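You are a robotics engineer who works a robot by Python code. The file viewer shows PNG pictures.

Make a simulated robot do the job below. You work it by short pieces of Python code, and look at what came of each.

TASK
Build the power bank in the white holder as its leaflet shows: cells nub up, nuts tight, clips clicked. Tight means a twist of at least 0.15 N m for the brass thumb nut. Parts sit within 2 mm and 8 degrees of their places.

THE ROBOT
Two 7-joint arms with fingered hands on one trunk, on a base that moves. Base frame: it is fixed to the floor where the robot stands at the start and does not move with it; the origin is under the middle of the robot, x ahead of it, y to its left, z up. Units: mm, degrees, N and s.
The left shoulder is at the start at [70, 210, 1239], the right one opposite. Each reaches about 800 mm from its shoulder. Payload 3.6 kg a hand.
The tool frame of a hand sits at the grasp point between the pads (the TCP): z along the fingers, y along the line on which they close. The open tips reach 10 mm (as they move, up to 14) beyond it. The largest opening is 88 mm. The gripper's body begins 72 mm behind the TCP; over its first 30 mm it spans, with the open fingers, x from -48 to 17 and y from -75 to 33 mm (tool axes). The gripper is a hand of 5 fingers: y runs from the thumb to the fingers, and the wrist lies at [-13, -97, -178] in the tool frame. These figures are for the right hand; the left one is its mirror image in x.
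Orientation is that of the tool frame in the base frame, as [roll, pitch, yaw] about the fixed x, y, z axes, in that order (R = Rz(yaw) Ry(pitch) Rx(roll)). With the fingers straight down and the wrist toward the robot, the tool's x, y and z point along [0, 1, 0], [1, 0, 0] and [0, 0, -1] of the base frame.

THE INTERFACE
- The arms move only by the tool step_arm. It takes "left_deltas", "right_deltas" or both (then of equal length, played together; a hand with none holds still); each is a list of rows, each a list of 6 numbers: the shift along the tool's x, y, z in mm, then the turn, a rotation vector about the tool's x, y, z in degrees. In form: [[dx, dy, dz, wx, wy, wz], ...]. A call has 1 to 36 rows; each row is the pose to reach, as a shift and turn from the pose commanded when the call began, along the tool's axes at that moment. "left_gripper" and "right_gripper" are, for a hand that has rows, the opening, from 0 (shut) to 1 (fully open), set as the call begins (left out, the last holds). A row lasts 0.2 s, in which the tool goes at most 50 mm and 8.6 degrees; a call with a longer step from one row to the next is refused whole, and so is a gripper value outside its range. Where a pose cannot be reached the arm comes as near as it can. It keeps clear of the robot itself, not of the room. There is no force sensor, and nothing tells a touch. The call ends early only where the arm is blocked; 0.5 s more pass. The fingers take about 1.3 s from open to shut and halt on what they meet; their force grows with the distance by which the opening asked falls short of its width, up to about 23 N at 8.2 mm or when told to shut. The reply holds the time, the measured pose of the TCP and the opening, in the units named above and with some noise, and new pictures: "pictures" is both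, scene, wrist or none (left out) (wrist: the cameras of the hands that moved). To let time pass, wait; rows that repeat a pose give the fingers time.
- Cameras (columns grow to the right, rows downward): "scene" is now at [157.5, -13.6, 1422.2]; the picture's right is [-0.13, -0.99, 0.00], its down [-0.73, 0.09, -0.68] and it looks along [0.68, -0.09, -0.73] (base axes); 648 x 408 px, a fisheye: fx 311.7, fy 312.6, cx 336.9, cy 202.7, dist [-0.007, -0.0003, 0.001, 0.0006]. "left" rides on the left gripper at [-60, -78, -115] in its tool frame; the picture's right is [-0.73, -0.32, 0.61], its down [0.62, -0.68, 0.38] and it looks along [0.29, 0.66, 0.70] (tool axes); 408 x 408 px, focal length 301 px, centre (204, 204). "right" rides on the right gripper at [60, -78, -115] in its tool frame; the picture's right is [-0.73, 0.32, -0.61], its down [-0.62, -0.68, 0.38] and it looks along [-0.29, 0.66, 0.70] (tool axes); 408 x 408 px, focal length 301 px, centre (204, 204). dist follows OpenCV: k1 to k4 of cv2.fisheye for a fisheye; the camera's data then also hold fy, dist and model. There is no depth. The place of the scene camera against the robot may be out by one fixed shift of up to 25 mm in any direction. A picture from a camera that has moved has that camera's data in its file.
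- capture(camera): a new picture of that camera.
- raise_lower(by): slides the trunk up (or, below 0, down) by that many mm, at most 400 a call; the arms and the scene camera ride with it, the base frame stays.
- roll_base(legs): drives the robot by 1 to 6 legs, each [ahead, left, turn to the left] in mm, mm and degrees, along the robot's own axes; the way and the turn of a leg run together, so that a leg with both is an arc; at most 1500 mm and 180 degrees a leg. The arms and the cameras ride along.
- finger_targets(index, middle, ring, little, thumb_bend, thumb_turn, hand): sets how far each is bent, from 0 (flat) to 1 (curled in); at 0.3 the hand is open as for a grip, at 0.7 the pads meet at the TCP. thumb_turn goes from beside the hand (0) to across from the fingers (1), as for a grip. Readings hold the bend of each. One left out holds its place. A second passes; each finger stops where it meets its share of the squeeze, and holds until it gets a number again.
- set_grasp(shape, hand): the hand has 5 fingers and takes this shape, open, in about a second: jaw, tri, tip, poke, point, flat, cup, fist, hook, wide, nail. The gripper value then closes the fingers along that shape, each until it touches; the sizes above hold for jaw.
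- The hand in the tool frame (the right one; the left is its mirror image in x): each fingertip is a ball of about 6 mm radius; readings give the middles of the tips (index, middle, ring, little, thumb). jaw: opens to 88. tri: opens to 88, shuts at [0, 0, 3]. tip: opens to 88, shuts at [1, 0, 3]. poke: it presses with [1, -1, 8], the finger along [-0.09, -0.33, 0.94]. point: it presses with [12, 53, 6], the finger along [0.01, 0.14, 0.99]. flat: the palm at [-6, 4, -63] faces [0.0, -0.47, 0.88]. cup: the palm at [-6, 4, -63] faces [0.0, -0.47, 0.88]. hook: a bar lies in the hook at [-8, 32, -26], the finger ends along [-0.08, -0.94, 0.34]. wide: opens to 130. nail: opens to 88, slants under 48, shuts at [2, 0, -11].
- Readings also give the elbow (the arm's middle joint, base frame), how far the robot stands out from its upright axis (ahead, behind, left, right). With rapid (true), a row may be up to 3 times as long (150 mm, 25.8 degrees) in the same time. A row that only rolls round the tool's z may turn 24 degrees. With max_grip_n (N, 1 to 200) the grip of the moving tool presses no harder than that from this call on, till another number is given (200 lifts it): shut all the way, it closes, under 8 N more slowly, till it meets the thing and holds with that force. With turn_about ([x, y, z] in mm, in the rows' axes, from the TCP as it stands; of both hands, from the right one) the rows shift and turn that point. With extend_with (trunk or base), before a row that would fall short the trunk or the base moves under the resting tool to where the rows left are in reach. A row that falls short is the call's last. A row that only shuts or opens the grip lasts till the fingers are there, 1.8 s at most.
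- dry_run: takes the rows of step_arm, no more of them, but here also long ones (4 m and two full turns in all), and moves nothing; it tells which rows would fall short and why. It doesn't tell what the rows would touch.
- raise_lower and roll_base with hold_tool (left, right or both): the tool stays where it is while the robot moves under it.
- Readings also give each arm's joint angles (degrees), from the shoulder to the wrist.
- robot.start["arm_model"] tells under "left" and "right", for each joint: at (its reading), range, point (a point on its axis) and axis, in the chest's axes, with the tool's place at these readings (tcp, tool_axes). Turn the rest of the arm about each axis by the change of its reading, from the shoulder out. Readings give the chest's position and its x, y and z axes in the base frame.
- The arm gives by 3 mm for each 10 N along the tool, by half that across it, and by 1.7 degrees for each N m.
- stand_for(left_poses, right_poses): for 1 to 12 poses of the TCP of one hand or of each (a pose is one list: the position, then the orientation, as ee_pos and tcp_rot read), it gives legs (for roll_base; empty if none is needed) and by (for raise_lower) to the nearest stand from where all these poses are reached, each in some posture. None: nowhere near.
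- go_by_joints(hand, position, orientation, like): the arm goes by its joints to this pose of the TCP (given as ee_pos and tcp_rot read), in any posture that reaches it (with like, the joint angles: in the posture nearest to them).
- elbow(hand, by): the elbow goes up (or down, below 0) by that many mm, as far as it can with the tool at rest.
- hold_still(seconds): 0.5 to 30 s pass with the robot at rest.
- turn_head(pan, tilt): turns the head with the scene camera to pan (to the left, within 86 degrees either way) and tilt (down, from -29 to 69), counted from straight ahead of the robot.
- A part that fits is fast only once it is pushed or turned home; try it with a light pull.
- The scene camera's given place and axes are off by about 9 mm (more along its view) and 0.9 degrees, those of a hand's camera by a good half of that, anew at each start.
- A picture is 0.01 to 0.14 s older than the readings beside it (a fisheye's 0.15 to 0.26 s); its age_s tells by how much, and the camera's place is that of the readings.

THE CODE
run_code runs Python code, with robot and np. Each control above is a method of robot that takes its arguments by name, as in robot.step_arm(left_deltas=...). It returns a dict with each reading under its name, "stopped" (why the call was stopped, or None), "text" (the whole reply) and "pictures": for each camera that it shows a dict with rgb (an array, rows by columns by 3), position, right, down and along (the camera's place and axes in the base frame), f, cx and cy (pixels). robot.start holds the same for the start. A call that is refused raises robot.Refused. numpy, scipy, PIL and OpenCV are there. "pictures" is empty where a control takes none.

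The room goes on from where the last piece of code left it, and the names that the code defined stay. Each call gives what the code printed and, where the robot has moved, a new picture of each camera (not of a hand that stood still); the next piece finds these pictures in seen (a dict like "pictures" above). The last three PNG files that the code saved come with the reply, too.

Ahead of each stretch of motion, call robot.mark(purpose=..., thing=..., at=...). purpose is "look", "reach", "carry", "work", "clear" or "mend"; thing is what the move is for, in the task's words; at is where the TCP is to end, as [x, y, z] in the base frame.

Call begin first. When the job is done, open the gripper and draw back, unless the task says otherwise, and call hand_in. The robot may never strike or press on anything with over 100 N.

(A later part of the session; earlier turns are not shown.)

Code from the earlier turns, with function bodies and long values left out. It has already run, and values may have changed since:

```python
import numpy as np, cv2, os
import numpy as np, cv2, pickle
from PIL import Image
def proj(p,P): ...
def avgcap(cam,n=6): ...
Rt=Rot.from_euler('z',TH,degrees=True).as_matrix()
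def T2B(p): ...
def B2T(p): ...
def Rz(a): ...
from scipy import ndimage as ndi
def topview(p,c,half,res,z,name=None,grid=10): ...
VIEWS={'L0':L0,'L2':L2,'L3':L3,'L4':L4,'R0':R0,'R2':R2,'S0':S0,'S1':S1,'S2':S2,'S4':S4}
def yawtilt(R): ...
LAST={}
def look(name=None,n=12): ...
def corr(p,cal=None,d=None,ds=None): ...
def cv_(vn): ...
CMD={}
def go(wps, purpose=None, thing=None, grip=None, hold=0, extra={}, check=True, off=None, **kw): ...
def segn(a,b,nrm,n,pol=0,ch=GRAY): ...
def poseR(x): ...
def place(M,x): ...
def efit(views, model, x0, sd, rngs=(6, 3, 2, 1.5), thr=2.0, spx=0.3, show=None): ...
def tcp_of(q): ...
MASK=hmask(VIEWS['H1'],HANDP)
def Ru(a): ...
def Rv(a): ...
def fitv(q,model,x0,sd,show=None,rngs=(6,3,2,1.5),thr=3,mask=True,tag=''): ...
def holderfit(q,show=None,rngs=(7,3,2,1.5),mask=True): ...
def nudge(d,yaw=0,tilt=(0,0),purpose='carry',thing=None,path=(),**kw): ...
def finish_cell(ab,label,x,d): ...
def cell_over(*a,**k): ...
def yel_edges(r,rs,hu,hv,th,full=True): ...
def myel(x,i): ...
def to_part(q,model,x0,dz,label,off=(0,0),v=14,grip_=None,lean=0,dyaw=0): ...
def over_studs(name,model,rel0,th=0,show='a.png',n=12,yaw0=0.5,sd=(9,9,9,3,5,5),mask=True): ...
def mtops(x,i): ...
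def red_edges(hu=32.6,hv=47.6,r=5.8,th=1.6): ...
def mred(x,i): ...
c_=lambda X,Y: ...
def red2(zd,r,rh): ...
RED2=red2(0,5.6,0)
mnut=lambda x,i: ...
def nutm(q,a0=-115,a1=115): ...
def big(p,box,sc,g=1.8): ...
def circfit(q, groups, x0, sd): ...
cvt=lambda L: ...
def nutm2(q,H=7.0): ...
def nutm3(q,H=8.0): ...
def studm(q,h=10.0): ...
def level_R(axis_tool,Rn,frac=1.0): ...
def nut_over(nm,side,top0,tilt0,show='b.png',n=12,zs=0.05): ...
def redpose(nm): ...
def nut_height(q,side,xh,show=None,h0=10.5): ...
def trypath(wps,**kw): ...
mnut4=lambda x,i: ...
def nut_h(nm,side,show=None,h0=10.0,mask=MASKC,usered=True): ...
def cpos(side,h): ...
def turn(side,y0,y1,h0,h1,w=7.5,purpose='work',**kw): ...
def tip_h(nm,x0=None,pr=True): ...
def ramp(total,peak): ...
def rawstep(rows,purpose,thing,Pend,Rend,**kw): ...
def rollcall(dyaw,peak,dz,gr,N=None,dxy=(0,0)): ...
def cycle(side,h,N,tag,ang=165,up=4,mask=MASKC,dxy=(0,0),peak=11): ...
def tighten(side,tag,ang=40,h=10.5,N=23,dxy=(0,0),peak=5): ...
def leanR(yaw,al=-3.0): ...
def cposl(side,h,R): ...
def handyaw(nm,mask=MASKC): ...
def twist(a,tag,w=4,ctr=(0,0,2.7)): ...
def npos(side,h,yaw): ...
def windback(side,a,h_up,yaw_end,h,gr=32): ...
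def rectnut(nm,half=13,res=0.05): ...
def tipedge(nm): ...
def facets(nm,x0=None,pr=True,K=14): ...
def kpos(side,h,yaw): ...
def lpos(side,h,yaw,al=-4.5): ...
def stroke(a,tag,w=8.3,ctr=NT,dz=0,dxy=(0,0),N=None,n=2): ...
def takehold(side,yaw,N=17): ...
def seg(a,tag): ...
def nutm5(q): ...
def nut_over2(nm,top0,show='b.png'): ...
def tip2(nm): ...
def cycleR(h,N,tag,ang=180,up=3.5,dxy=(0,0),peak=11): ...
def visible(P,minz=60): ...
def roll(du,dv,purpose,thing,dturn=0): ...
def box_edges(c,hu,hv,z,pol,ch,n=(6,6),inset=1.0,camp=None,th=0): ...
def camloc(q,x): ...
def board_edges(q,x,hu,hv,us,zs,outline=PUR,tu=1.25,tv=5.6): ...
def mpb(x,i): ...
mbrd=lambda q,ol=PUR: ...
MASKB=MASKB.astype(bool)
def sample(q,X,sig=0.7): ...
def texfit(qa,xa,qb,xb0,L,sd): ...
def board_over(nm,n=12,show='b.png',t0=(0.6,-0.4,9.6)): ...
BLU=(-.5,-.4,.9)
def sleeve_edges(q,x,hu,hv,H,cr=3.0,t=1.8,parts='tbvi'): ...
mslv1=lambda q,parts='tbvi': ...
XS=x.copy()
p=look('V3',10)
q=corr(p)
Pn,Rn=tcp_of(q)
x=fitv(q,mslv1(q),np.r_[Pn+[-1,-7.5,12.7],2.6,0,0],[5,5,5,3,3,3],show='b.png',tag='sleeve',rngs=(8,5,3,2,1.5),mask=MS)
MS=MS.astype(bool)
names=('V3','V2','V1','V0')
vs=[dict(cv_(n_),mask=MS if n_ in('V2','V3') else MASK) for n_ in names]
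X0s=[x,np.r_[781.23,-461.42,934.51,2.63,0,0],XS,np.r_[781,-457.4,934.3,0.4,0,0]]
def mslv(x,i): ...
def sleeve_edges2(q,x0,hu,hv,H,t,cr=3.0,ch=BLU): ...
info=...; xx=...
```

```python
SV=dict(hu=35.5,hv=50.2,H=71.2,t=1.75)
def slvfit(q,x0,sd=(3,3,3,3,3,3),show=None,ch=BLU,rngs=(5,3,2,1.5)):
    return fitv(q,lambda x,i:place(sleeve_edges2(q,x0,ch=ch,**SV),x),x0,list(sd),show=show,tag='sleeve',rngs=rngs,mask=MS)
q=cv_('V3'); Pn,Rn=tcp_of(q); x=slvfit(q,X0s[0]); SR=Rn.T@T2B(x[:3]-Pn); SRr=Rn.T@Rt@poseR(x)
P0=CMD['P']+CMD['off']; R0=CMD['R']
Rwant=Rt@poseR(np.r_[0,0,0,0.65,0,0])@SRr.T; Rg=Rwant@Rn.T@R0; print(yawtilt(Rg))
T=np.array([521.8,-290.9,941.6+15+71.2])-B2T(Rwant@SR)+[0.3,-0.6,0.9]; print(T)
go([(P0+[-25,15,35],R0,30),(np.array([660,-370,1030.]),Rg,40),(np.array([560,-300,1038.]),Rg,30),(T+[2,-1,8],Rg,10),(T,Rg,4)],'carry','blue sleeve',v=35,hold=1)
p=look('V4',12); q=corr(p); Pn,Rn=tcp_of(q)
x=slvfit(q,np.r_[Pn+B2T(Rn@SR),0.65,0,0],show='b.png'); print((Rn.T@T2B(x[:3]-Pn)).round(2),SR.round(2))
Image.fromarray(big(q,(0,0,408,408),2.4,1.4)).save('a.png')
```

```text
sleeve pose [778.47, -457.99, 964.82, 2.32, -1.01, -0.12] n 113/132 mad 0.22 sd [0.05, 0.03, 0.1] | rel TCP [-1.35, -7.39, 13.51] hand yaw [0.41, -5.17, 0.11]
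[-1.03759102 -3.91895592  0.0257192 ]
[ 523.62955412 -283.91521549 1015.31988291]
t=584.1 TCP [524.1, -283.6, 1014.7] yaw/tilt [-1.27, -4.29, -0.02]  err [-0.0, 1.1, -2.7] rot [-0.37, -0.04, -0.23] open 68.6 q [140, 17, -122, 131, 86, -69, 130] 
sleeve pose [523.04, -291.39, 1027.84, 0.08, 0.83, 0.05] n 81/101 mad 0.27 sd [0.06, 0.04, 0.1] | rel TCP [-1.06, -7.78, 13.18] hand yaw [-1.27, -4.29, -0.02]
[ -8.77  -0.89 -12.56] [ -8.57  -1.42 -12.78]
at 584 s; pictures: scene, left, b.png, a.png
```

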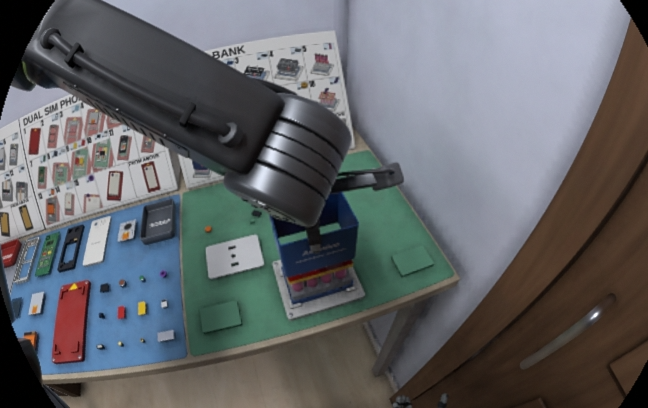

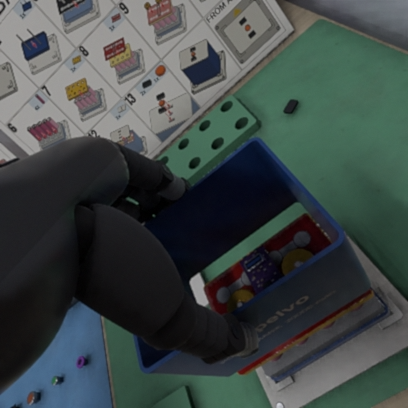

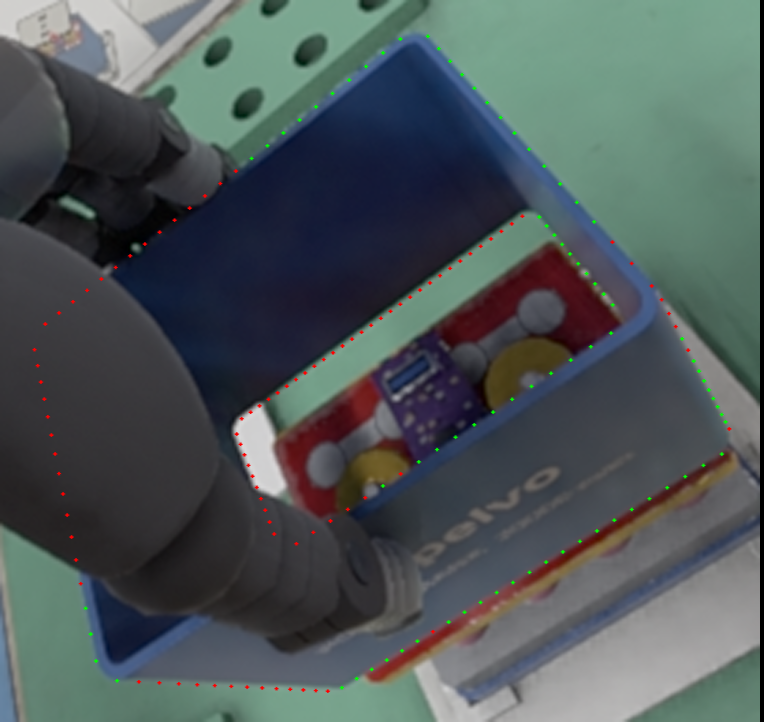

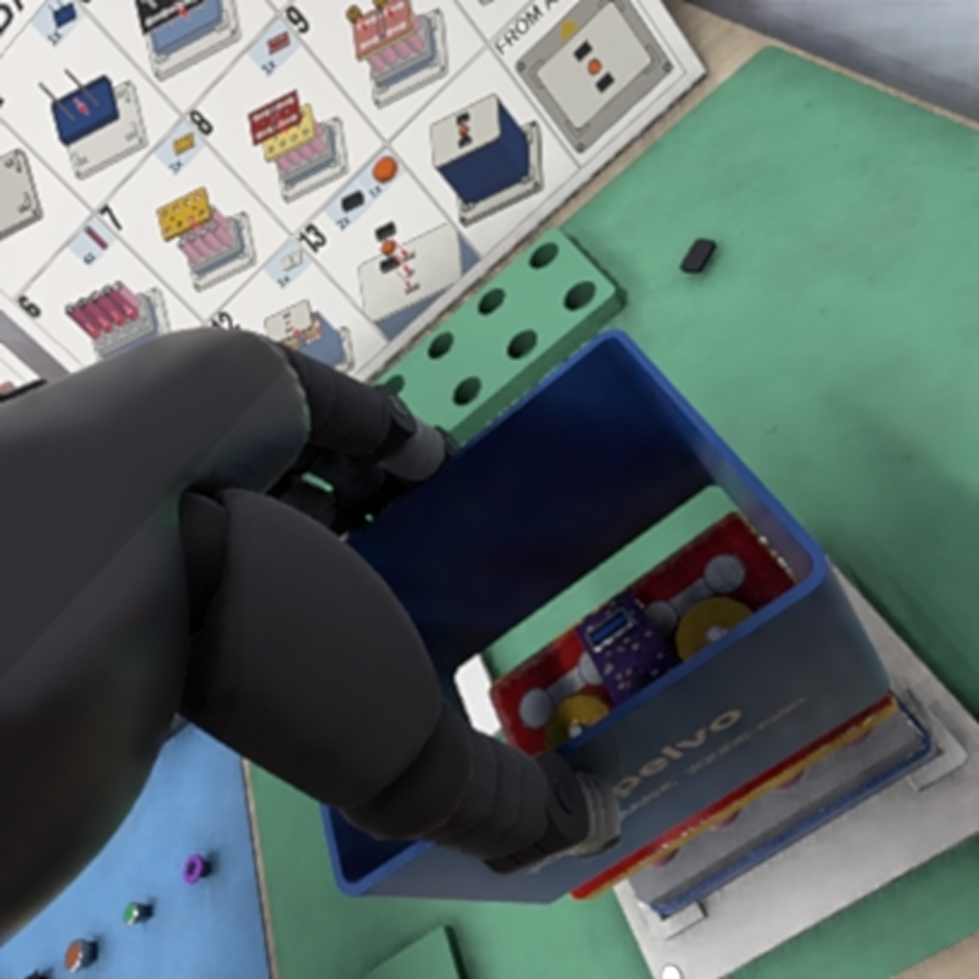

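```python
def edge_off(q,x,a,b,nrm,pol,ch,n=14,rng=3.0):
    E=place(segn(a,b,nrm,n,pol,ch),x); P=E[:,:3]; N_=E[:,6:9]; s=np.arange(-rng,rng,0.04); im=np.asarray(q['rgb'],float)@np.array(ch,float); o=[]
    for p_,n_ in zip(P,N_):
        U=proj(q,T2B(p_+s[:,None]*n_)); pr=ndi.map_coordinates(im,[U[:,1],U[:,0]],order=3); g=ndi.gaussian_filter1d(pr,8,order=1)*pol; g[:10]=g[-10:]=0; o.append(s[g.argmax()])
    o=np.array(o); t=np.linspace(-.5,.5,n); k=np.abs(o-np.median(o))<0.7; c=np.polyfit(t[k],o[k],1); L=np.linalg.norm(np.subtract(b,a))
    return round(float(c[1]),2),round(float(np.degrees(c[0]/L)),2),int(k.sum())
LUM=(1/3,1/3,1/3)
def gaps(q,xs,xr,H=71.2):
    xb=xs.copy(); xb[:3]=xs[:3]+poseR(xs)@[0,0,-H]; xb[3]=xr[3]; print('sleeve bottom - plate',(xb[:3]-xr[:3]).round(2)); xb[:2]=xr[:2]
    r={}
    r['s_far']=edge_off(q,xb,(33.8,-42,0),(33.8,42,0),(1,0,0),-1,LUM,24)
    r['s_right']=edge_off(q,xb,(29,-48.8,0),(22,-48.8,0),(0,-1,0),-1,(0,1,0),6)
    r['s_left']=edge_off(q,xb,(29,48.8,0),(12,48.8,0),(0,1,0),-1,LUM,8)
    r['s_near_out']=edge_off(q,xb,(-35.6,-44,0),(-35.6,30,0),(-1,0,0),1,(1,-1,0),24)
    r['p_far']=edge_off(q,xr,(33,-42,0),(33,42,0),(1,0,0),1,(0,1,0),24)
    r['p_left']=edge_off(q,xr,(28,48,0),(14,48,0),(0,1,0),1,(0,1,0),8)
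    r['p_right']=edge_off(q,xr,(28,-48,0),(12,-48,0),(0,-1,0),1,(0,1,0),8)
    r['p_near']=edge_off(q,xr,(-33,-40,0),(-33,36,0),(-1,0,0),1,(0,1,0),24)
    print(r); return r
xh=holderfit(q,mask=MS); print('holder-based plate',xh[:3]+[-.55,0.4,71.1])
MI=np.ones((408,408),np.uint8); xs_=x.copy(); c_=camloc(q,xs_)
pts=[poseR(xs_)@np.array(a)+xs_[:3] for a in ((32,-47,-71),(32,47,-71),(-32,47,0),(-32,-47,0))]; cv2.fillPoly(MI,[proj(q,T2B(np.array(pts))).round().astype(int)],0)
xr=fitv(q,lambda x,i:place(RED2,x),np.r_[xh[:3]+[-.55,0.4,71.1],0.68,-0.1,-0.3],[1.5,1.5,.4,.3,.05,.05],mask=MI.astype(bool)|MS,tag='red',show='b.png',rngs=(3,2,1.5))
g=gaps(q,x,xr)
topview(q,xr[:2],(45,60),0.15,xr[2],'a.png',10); topview(q,xr[:2],(45,60),0.15,x[2]-71.2,'c.png',10)
ims=[np.asarray(Image.open(n).convert('RGB')) for n in ('a.png','c.png')]; Image.fromarray(np.clip(np.hstack(ims)*1.6,0,255).astype(np.uint8)).save('a.png'); os.remove('c.png')
```

```text
holder pose [522.13, -290.67, 872.87, 0.45] n 55/79 mad 0.18 sd [0.05, 0.06, 0.26] | rel TCP [-1.97, -7.07, -141.8] hand yaw [-1.27, -4.29, -0.02]
holder-based plate [ 521.58113044 -290.27279991  943.96967528]
red pose [521.18, -290.65, 943.05, 0.57, -0.11, -0.29] n 51/54 mad 0.15 sd [0.13, 0.08, 0.25] | rel TCP [-2.92, -7.04, -71.62] hand yaw [-1.27, -4.29, -0.02]
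sleeve bottom - plate [ 1.8   0.29 13.6 ]
{'s_far': (2.32, 0.08, 24), 's_right': (-0.25, 3.18, 6), 's_left': (0.27, -1.11, 6), 's_near_out': (-1.82, -0.37, 24), 'p_far': (-0.18, 0.27, 23), 'p_left': (-0.9, -0.82, 8), 'p_right': (-0.36, 0.72, 8), 'p_near': (-0.46, -0.14, 23)}
at 584 s; pictures: b.png, a.png
```

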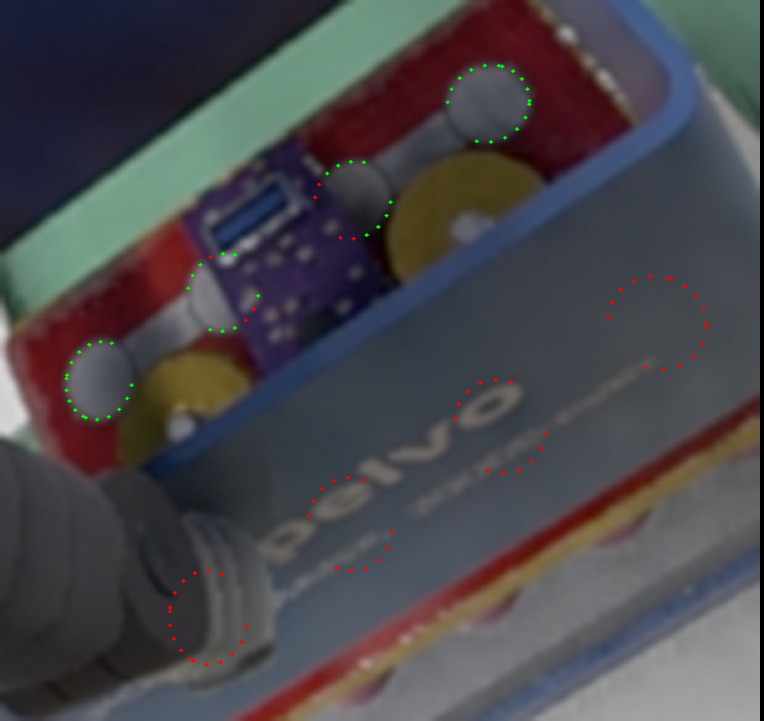

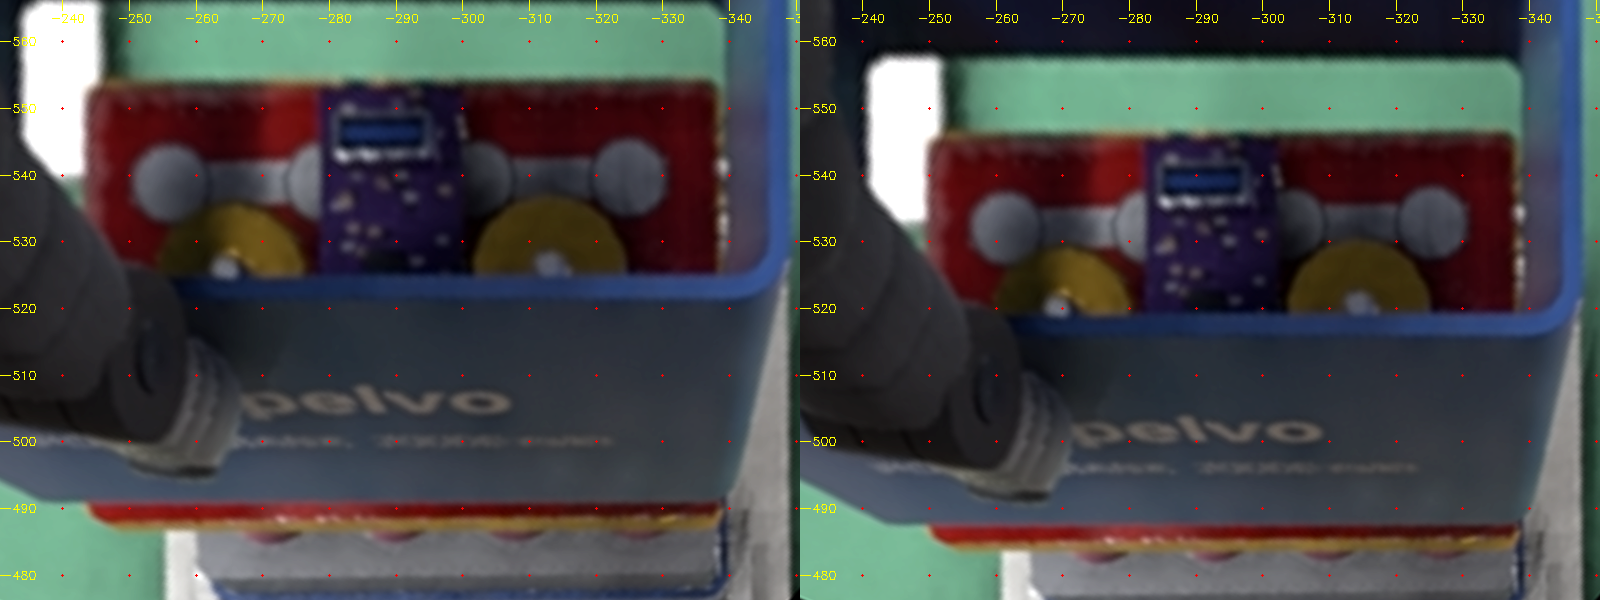

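```python
def slv_move(d,tilt=(0,0),yaw=0,v=5,purpose='carry',path=(),hold=1,**kw):
    P0=CMD['P']+CMD['off']; R0=CMD['R']; piv=SR+SRr@[0,0,-71.2]; C=P0+B2T(R0@piv); R=Rz(yaw)@Ru(tilt[0])@Rv(tilt[1])@R0
    go([(C+np.array(a,float)-B2T(R@piv),R) for a in list(path)+[d]],purpose,'blue sleeve',v=v,hold=hold,**kw)
slv_move([-1.95,-0.5,-10.3],tilt=(-0.4,0),path=[(-1.95,-0.5,-4)],v=4)
def slv_over(nm,n=12):
    p=look(nm,n) if n else VIEWS[nm]; q=corr(p); Pn,Rn=tcp_of(q)
    x=slvfit(q,np.r_[Pn+B2T(Rn@SR),0.3,0.3,0]); xh=holderfit(q,mask=MS); print('  tool',(Rn.T@T2B(x[:3]-Pn)).round(2),'top - holder',(x[:3]-xh[:3]).round(2))
    return x,xh,q
x,xh,q=slv_over('V5')
MI=np.ones((408,408),np.uint8); pts=[poseR(x)@np.array(a)+x[:3] for a in ((32,-47,-71),(32,47,-71),(-32,47,0),(-32,-47,0))]; cv2.fillPoly(MI,[proj(q,T2B(np.array(pts))).round().astype(int)],0)
xr=fitv(q,lambda x,i:place(RED2,x),np.r_[xh[:3]+[-.9,0.1,70.3],0.57,-0.1,-0.3],[1.5,1.5,.4,.1,.05,.05],mask=MI.astype(bool)|MS,tag='red',rngs=(3,2,1.5))
g=gaps(q,x,xr); topview(q,xr[:2],(45,60),0.12,xr[2],'a.png',10); Image.fromarray(np.clip(np.asarray(Image.open('a.png').convert('RGB'))*1.7,0,255).astype(np.uint8)).save('a.png')
```

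```text
t=585.3 TCP [522.1, -284.4, 1005.2] yaw/tilt [-1.2, -4.39, 0.03]  err [-0.1, 0.4, -1.8] rot [-0.07, 0.02, -0.16] open 68.6 q [139, 16, -122, 131, 84, -69, 132] 
sleeve pose [521.1, -292.07, 1018.35, 0.59, 0.22, -0.22] n 80/95 mad 0.15 sd [0.05, 0.04, 0.09] | rel TCP [-1.02, -7.68, 13.15] hand yaw [-1.2, -4.39, 0.03]
holder pose [521.93, -291.7, 870.48, 0.48] n 59/73 mad 0.07 sd [0.04, 0.04, 0.18] | rel TCP [-0.2, -7.31, -134.72] hand yaw [-1.2, -4.39, 0.03]
  tool [ -8.68  -0.87 -12.53] top - holder [ -0.82  -0.37 147.88]
red pose [521.74, -291.12, 940.79, 0.65, -0.11, -0.3] n 43/48 mad 0.15 sd [0.13, 0.08, 0.24] | rel TCP [-0.38, -6.73, -64.41] hand yaw [-1.2, -4.39, 0.03]
sleeve bottom - plate [-0.37 -0.68  6.36]
{'s_far': (-0.16, -0.06, 24), 's_right': (1.11, 0.42, 6), 's_left': (-1.05, -0.44, 7), 's_near_out': (0.42, -0.17, 24), 'p_far': (-0.13, 0.38, 24), 'p_left': (-0.55, -0.33, 8), 'p_right': (0.36, -0.14, 8), 'p_near': (1.5, -0.06, 24)}
at 585 s; pictures: scene, left, a.png
```

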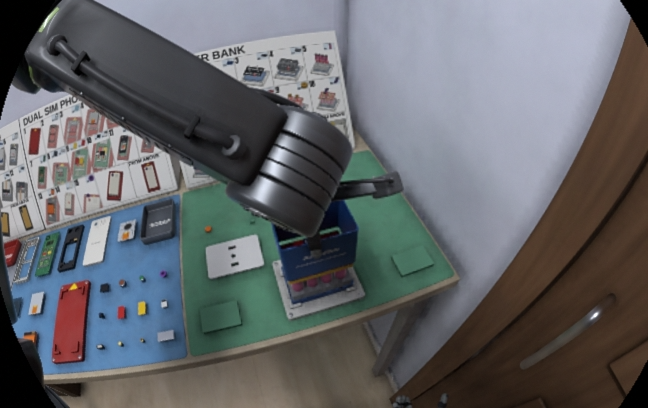

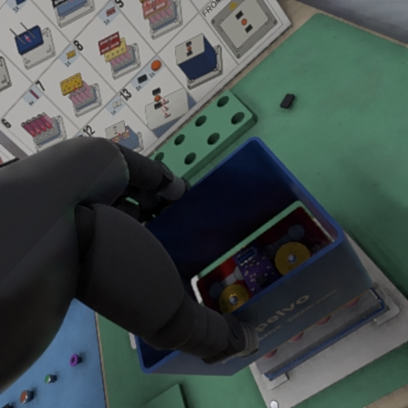

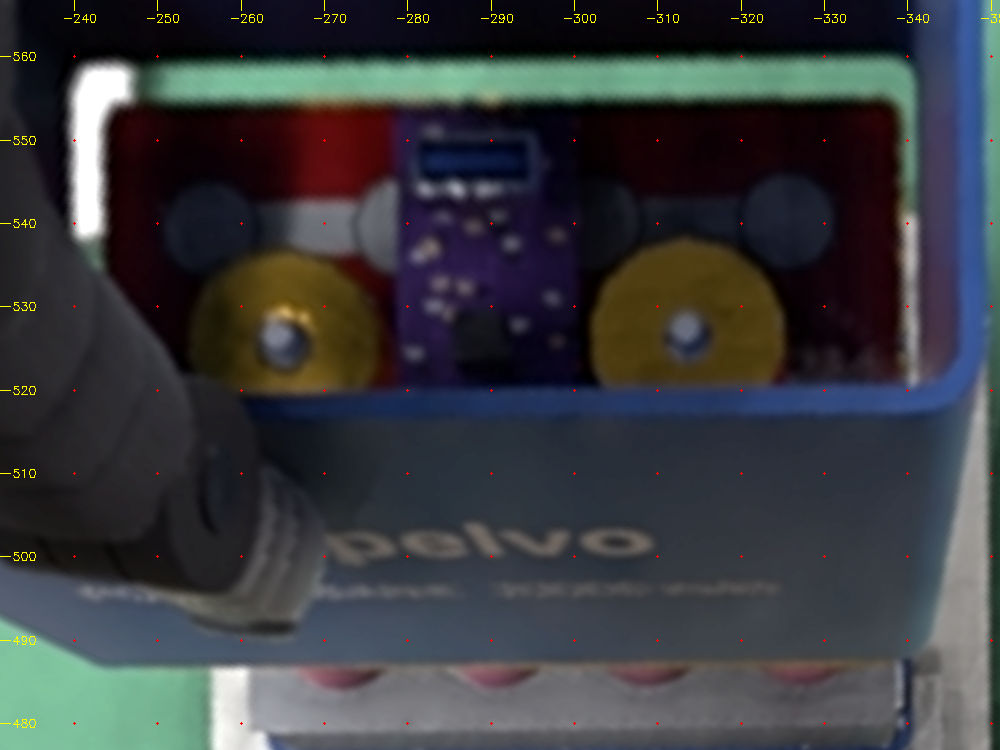

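```python
slv_move([0.3,0.5,-22],path=[(0.3,0.5,-3)],v=3.5,hold=0)
x,xh,q=slv_over('V6',8)
Image.fromarray(big(q,(100,110,408,408),3,1.5)).save('a.png')
```

```text
t=587.3 TCP [522.8, -282.9, 983.2] yaw/tilt [-1.27, -4.33, 0.01]  err [0.4, 1.4, -1.8] rot [-0.01, -0.01, -0.23] open 66.7 q [137, 15, -125, 132, 80, -68, 136] 
sleeve pose [522.37, -290.52, 995.98, 0.47, -0.89, 0.15] n 66/83 mad 0.26 sd [0.05, 0.04, 0.09] | rel TCP [-0.47, -7.64, 12.79] hand yaw [-1.27, -4.33, 0.01]
holder pose [522.67, -290.95, 870.83, 0.52] n 65/75 mad 0.07 sd [0.04, 0.04, 0.17] | rel TCP [-0.17, -8.07, -112.36] hand yaw [-1.27, -4.33, 0.01]
  tool [ -8.59  -0.3  -12.18] top - holder [ -0.29   0.43 125.15]
at 587 s; pictures: scene, left, a.png
```

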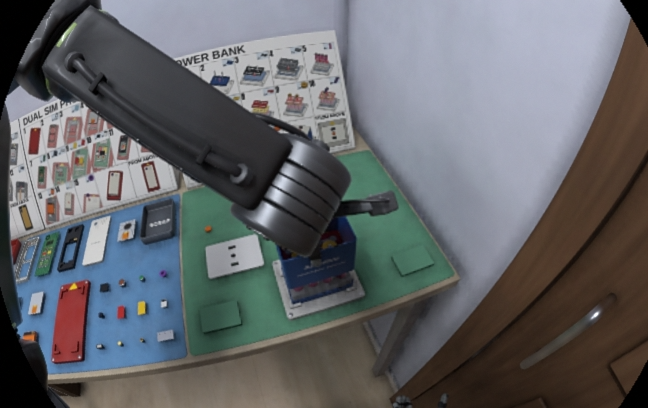

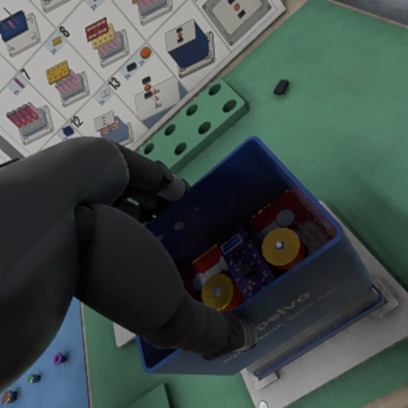

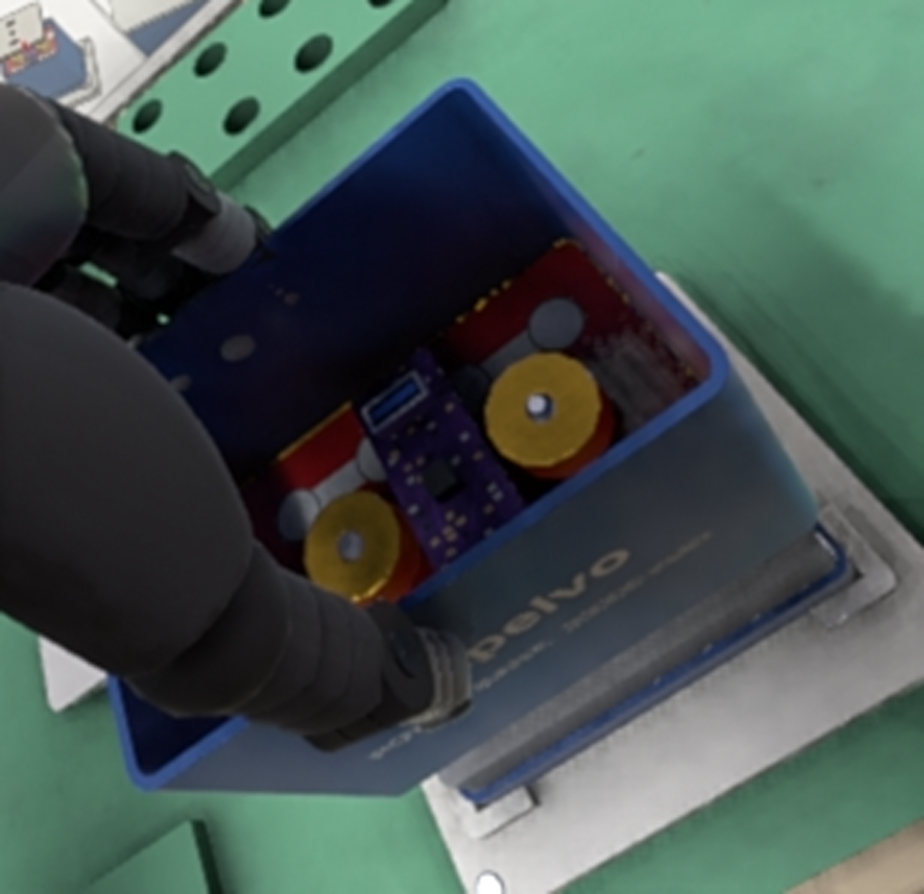

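```python
import inspect
x,xh,q=slv_over('V7',12)
print(x,xh)
from PIL import Image
Image.fromarray(np.clip(VIEWS['V7']['rgb'],0,255).astype(np.uint8)).resize((1020,1020),Image.LANCZOS).save('v7.png')
p,_=avgcap('scene',4)
Image.fromarray(np.clip(p['rgb'],0,255).astype(np.uint8)).resize((1296,816),Image.LANCZOS).save('sc.png')
```

```text
sleeve pose [522.35, -290.54, 996.02, 0.49, -0.85, 0.14] n 68/83 mad 0.26 sd [0.04, 0.04, 0.08] | rel TCP [-0.48, -7.66, 12.83] hand yaw [-1.27, -4.33, 0.01]
holder pose [522.66, -290.95, 870.86, 0.53] n 65/73 mad 0.07 sd [0.04, 0.04, 0.16] | rel TCP [-0.18, -8.07, -112.33] hand yaw [-1.27, -4.33, 0.01]
  tool [ -8.62  -0.32 -12.21] top - holder [ -0.31   0.41 125.15]
[ 522.35376241 -290.54359704  996.01629511    0.49359302   -0.85186249    0.14270603] [ 522.66281771 -290.9534986   870.8621315     0.52539566]
at 587 s; pictures: v7.png, sc.png
```

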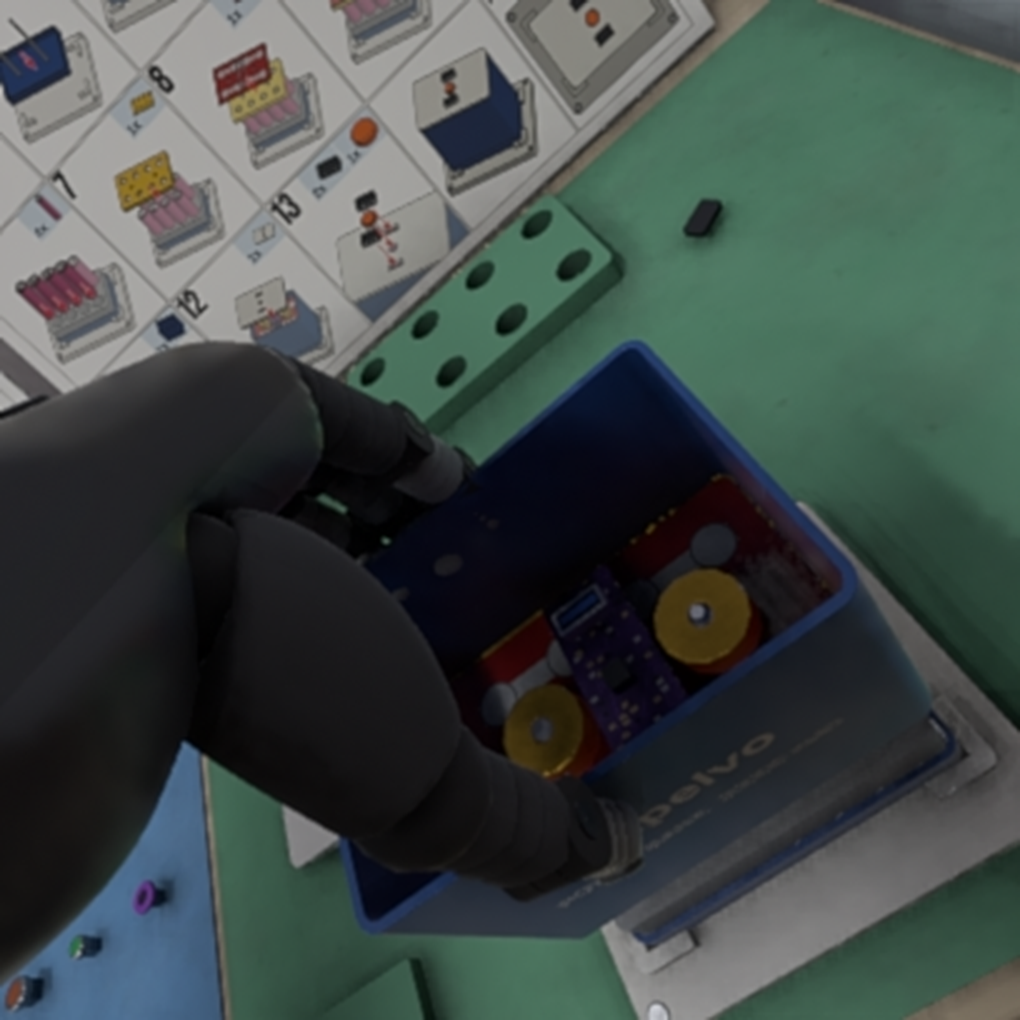

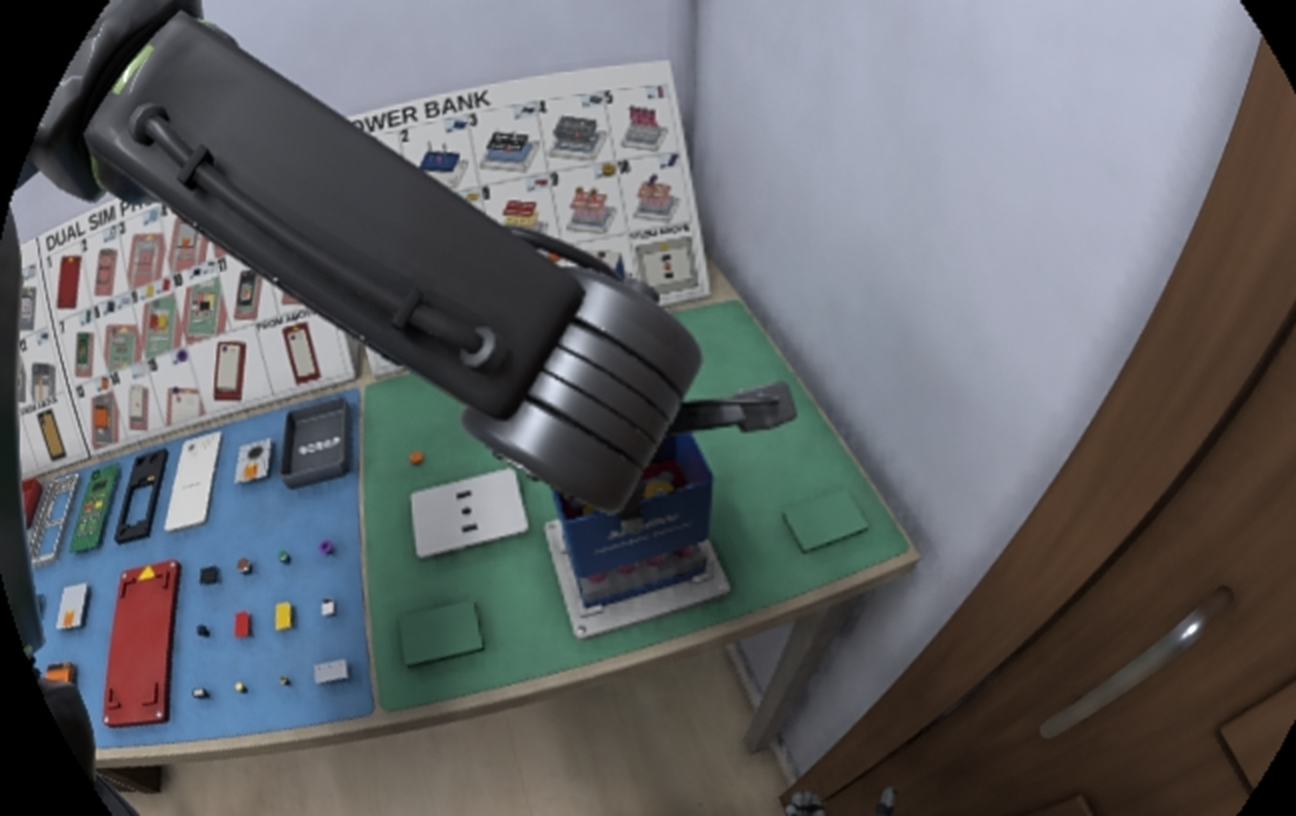

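```python
slv_move([0,0,-34],v=6,hold=1)
x,xh,q=slv_over('V8',12)
Image.fromarray(np.clip(VIEWS['V8']['rgb'],0,255).astype(np.uint8)).resize((1020,1020),Image.LANCZOS).save('v8.png')
```

```text
t=589.0 TCP [523.4, -283.3, 951.1] yaw/tilt [-1.35, -4.22, -0.07]  err [0.9, 1.0, 0.1] rot [0.09, -0.09, -0.32] open 67.1 q [132, 12, -127, 132, 74, -68, 141] 
sleeve pose [522.33, -290.91, 963.54, 0.67, -0.52, -0.27] n 68/74 mad 0.17 sd [0.05, 0.03, 0.12] | rel TCP [-1.08, -7.6, 12.46] hand yaw [-1.35, -4.22, -0.07]
holder pose [522.49, -291.07, 870.91, 0.49] n 66/74 mad 0.07 sd [0.04, 0.03, 0.13] | rel TCP [-0.93, -7.76, -80.18] hand yaw [-1.35, -4.22, -0.07]
  tool [ -8.52  -0.89 -11.87] top - holder [-0.15  0.15 92.64]
at 589 s; pictures: scene, left, v8.png
```

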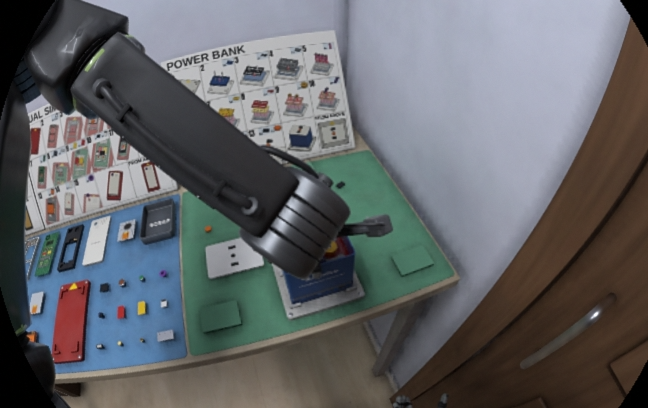

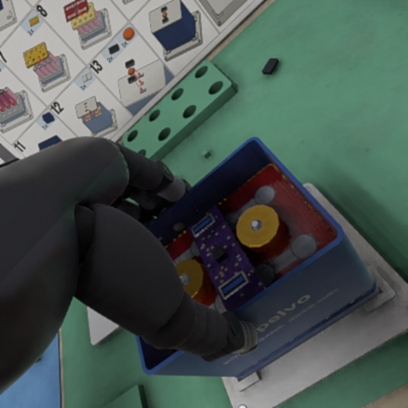

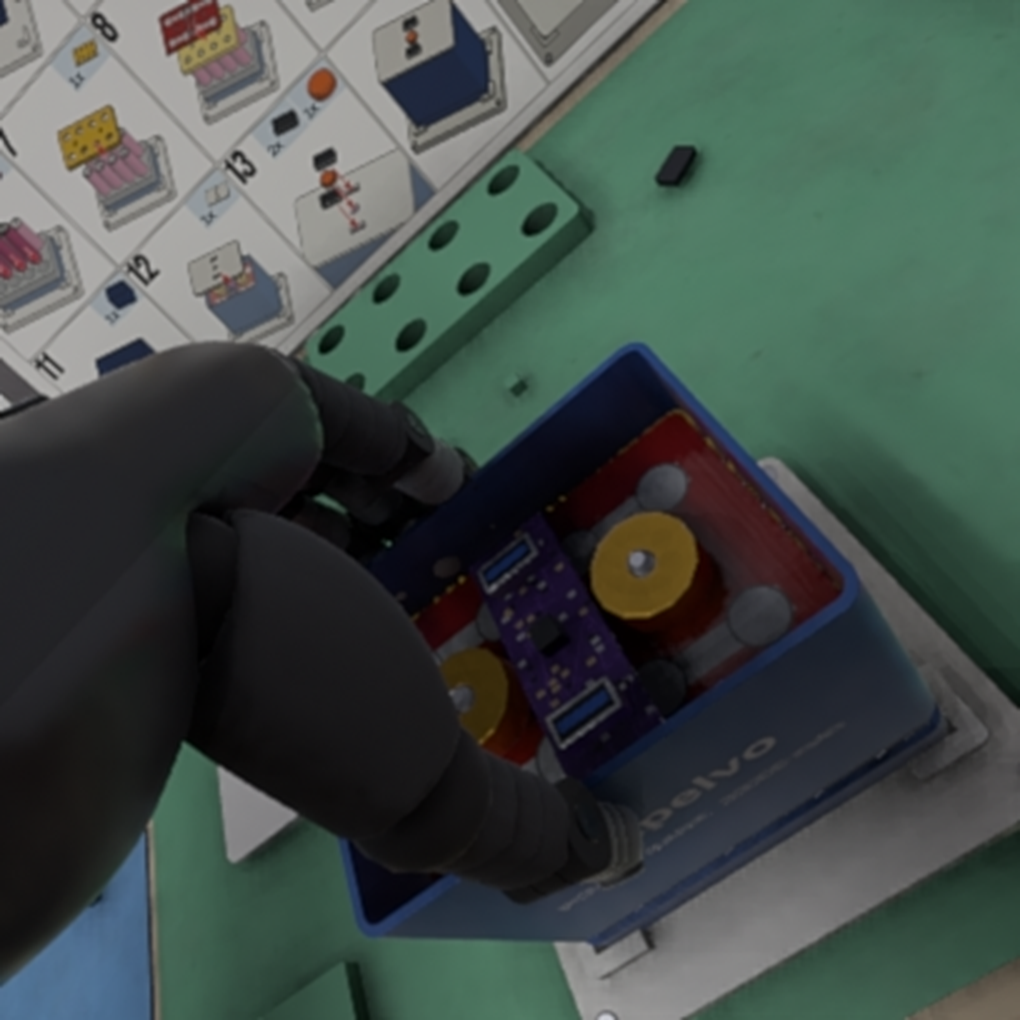

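```python
p,_=avgcap('scene',16)
VIEWS['SC8']=p
im=Image.fromarray(np.clip(p['rgb']*1.3,0,255).astype(np.uint8)).crop((265,230,375,325)).resize((1100,950),Image.BICUBIC); im.save('a.png')
im=Image.fromarray(np.clip(VIEWS['V8']['rgb']*1.6,0,255).astype(np.uint8)).crop((200,240,408,408)).resize((1248,1008),Image.BICUBIC); im.save('b.png')
print(MS if not callable(MS) else 'fn', SR, SRr)
```

```text
[[False False False ... False False False]
 [False False False ... False False False]
 [False False False ... False False False]
 ...
 [False False False ... False False False]
 [False False False ... False False False]
 [False False False ... False False False]] [ -8.56867738  -1.42458056 -12.78453611] [[ 0.03271431  0.99681585 -0.07271813]
 [ 0.99944072 -0.03313132 -0.00453557]
 [-0.00693038 -0.07252908 -0.99734222]]
at 589 s; pictures: a.png, b.png
```

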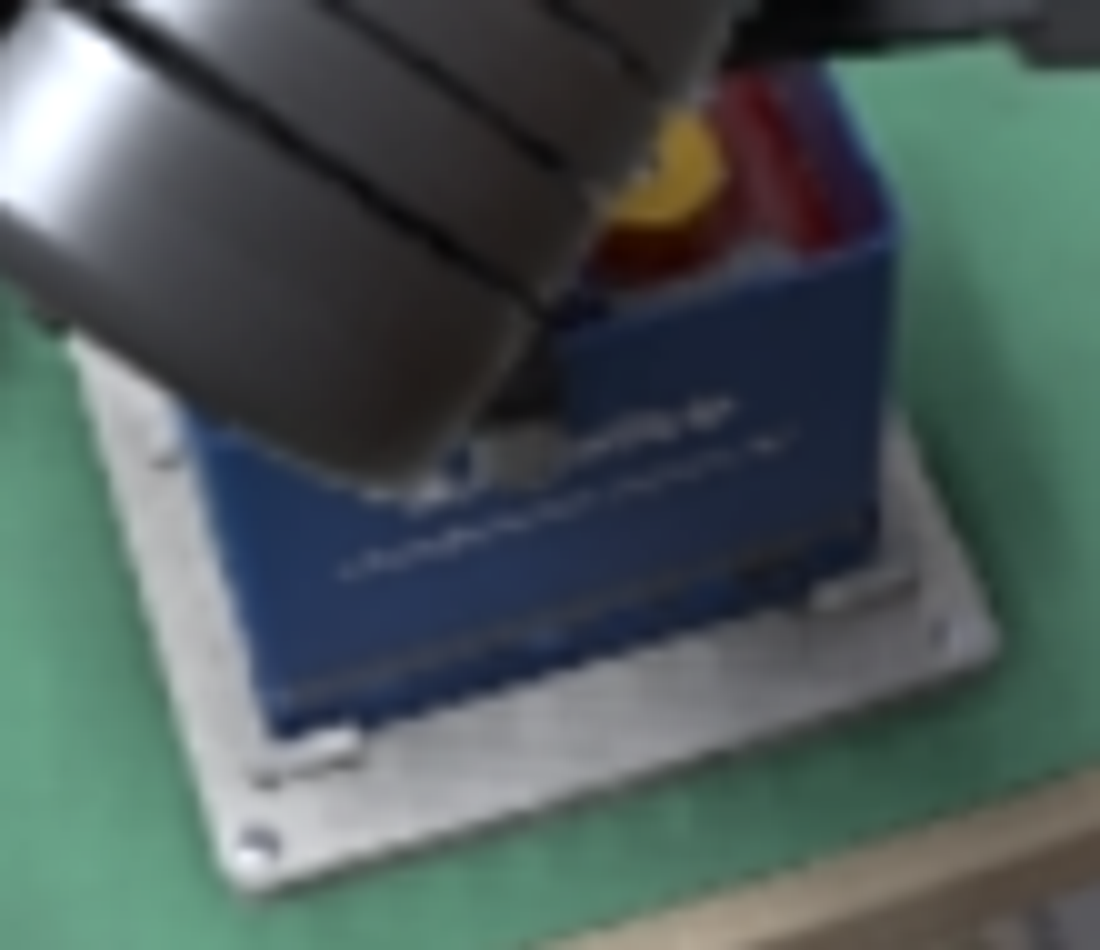

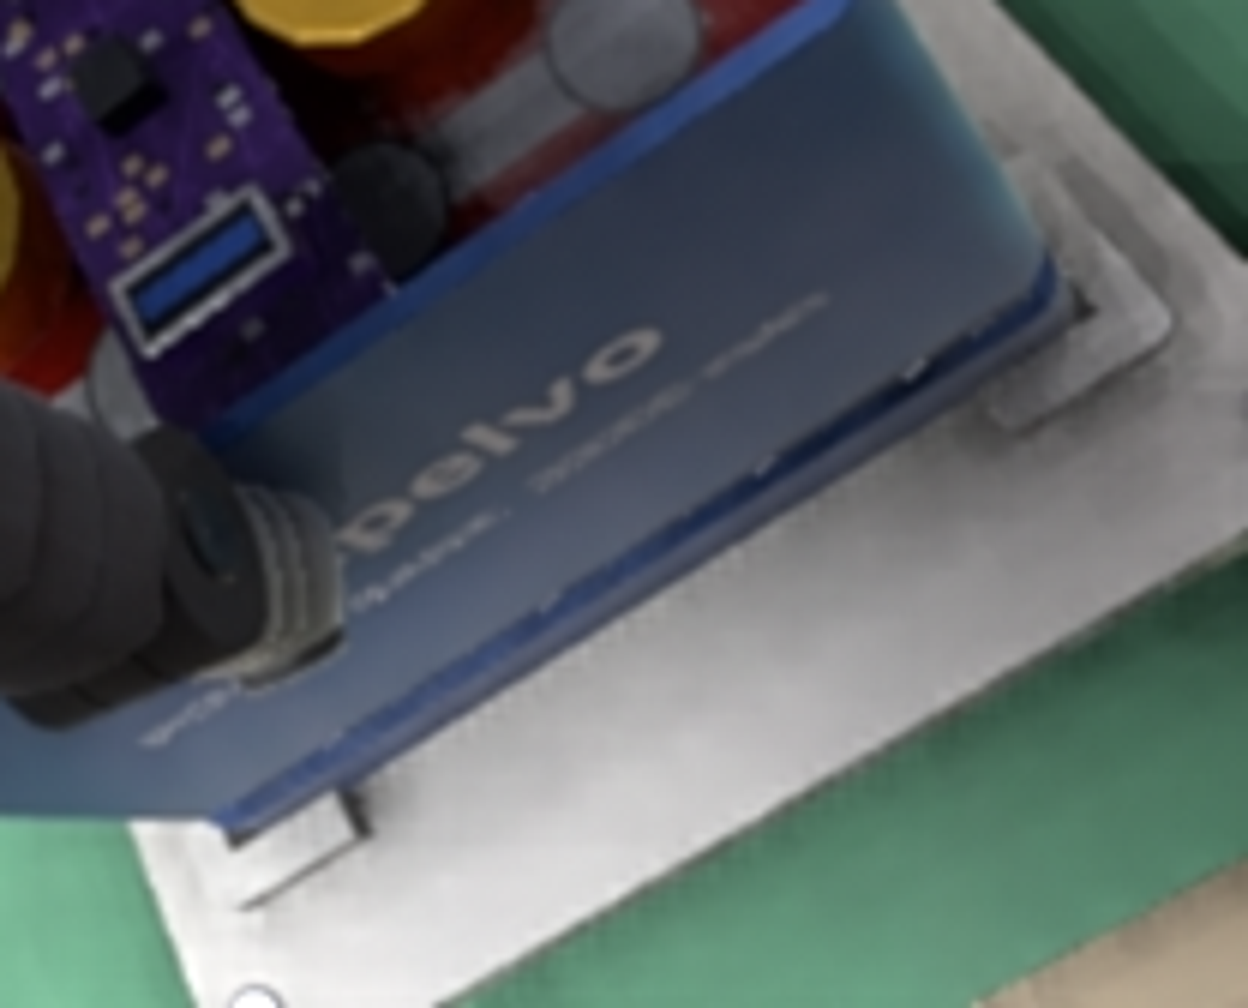

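```python
slv_move([0,0,-10],v=2.5,hold=1)
x,xh,q=slv_over('V9',12)
p,_=avgcap('scene',16)
VIEWS['SC9']=p
im=Image.fromarray(np.clip(p['rgb']*1.3,0,255).astype(np.uint8)).crop((265,230,375,325)).resize((1100,950),Image.BICUBIC); im.save('a.png')
im=Image.fromarray(np.clip(VIEWS['V9']['rgb']*1.6,0,255).astype(np.uint8)).crop((200,240,408,408)).resize((1248,1008),Image.BICUBIC); im.save('b.png')
```

```text
t=590.8 TCP [523.0, -283.0, 940.0] yaw/tilt [-1.3, -4.08, 0.18]  err [0.5, 1.3, -1.0] rot [0.24, 0.15, -0.26] open 61.3 q [131, 11, -129, 132, 72, -67, 142] 
sleeve pose [521.63, -292.08, 955.54, 0.7, -0.02, -0.12] n 65/75 mad 0.19 sd [0.04, 0.04, 0.11] | rel TCP [-1.34, -9.11, 15.56] hand yaw [-1.3, -4.08, 0.18]
holder pose [522.28, -291.58, 870.02, 0.51] n 64/69 mad 0.08 sd [0.03, 0.03, 0.13] | rel TCP [-0.68, -8.6, -69.96] hand yaw [-1.3, -4.08, 0.18]
  tool [-10.22  -1.18 -14.87] top - holder [-0.65 -0.51 85.52]
at 591 s; pictures: scene, left, a.png, b.png
```

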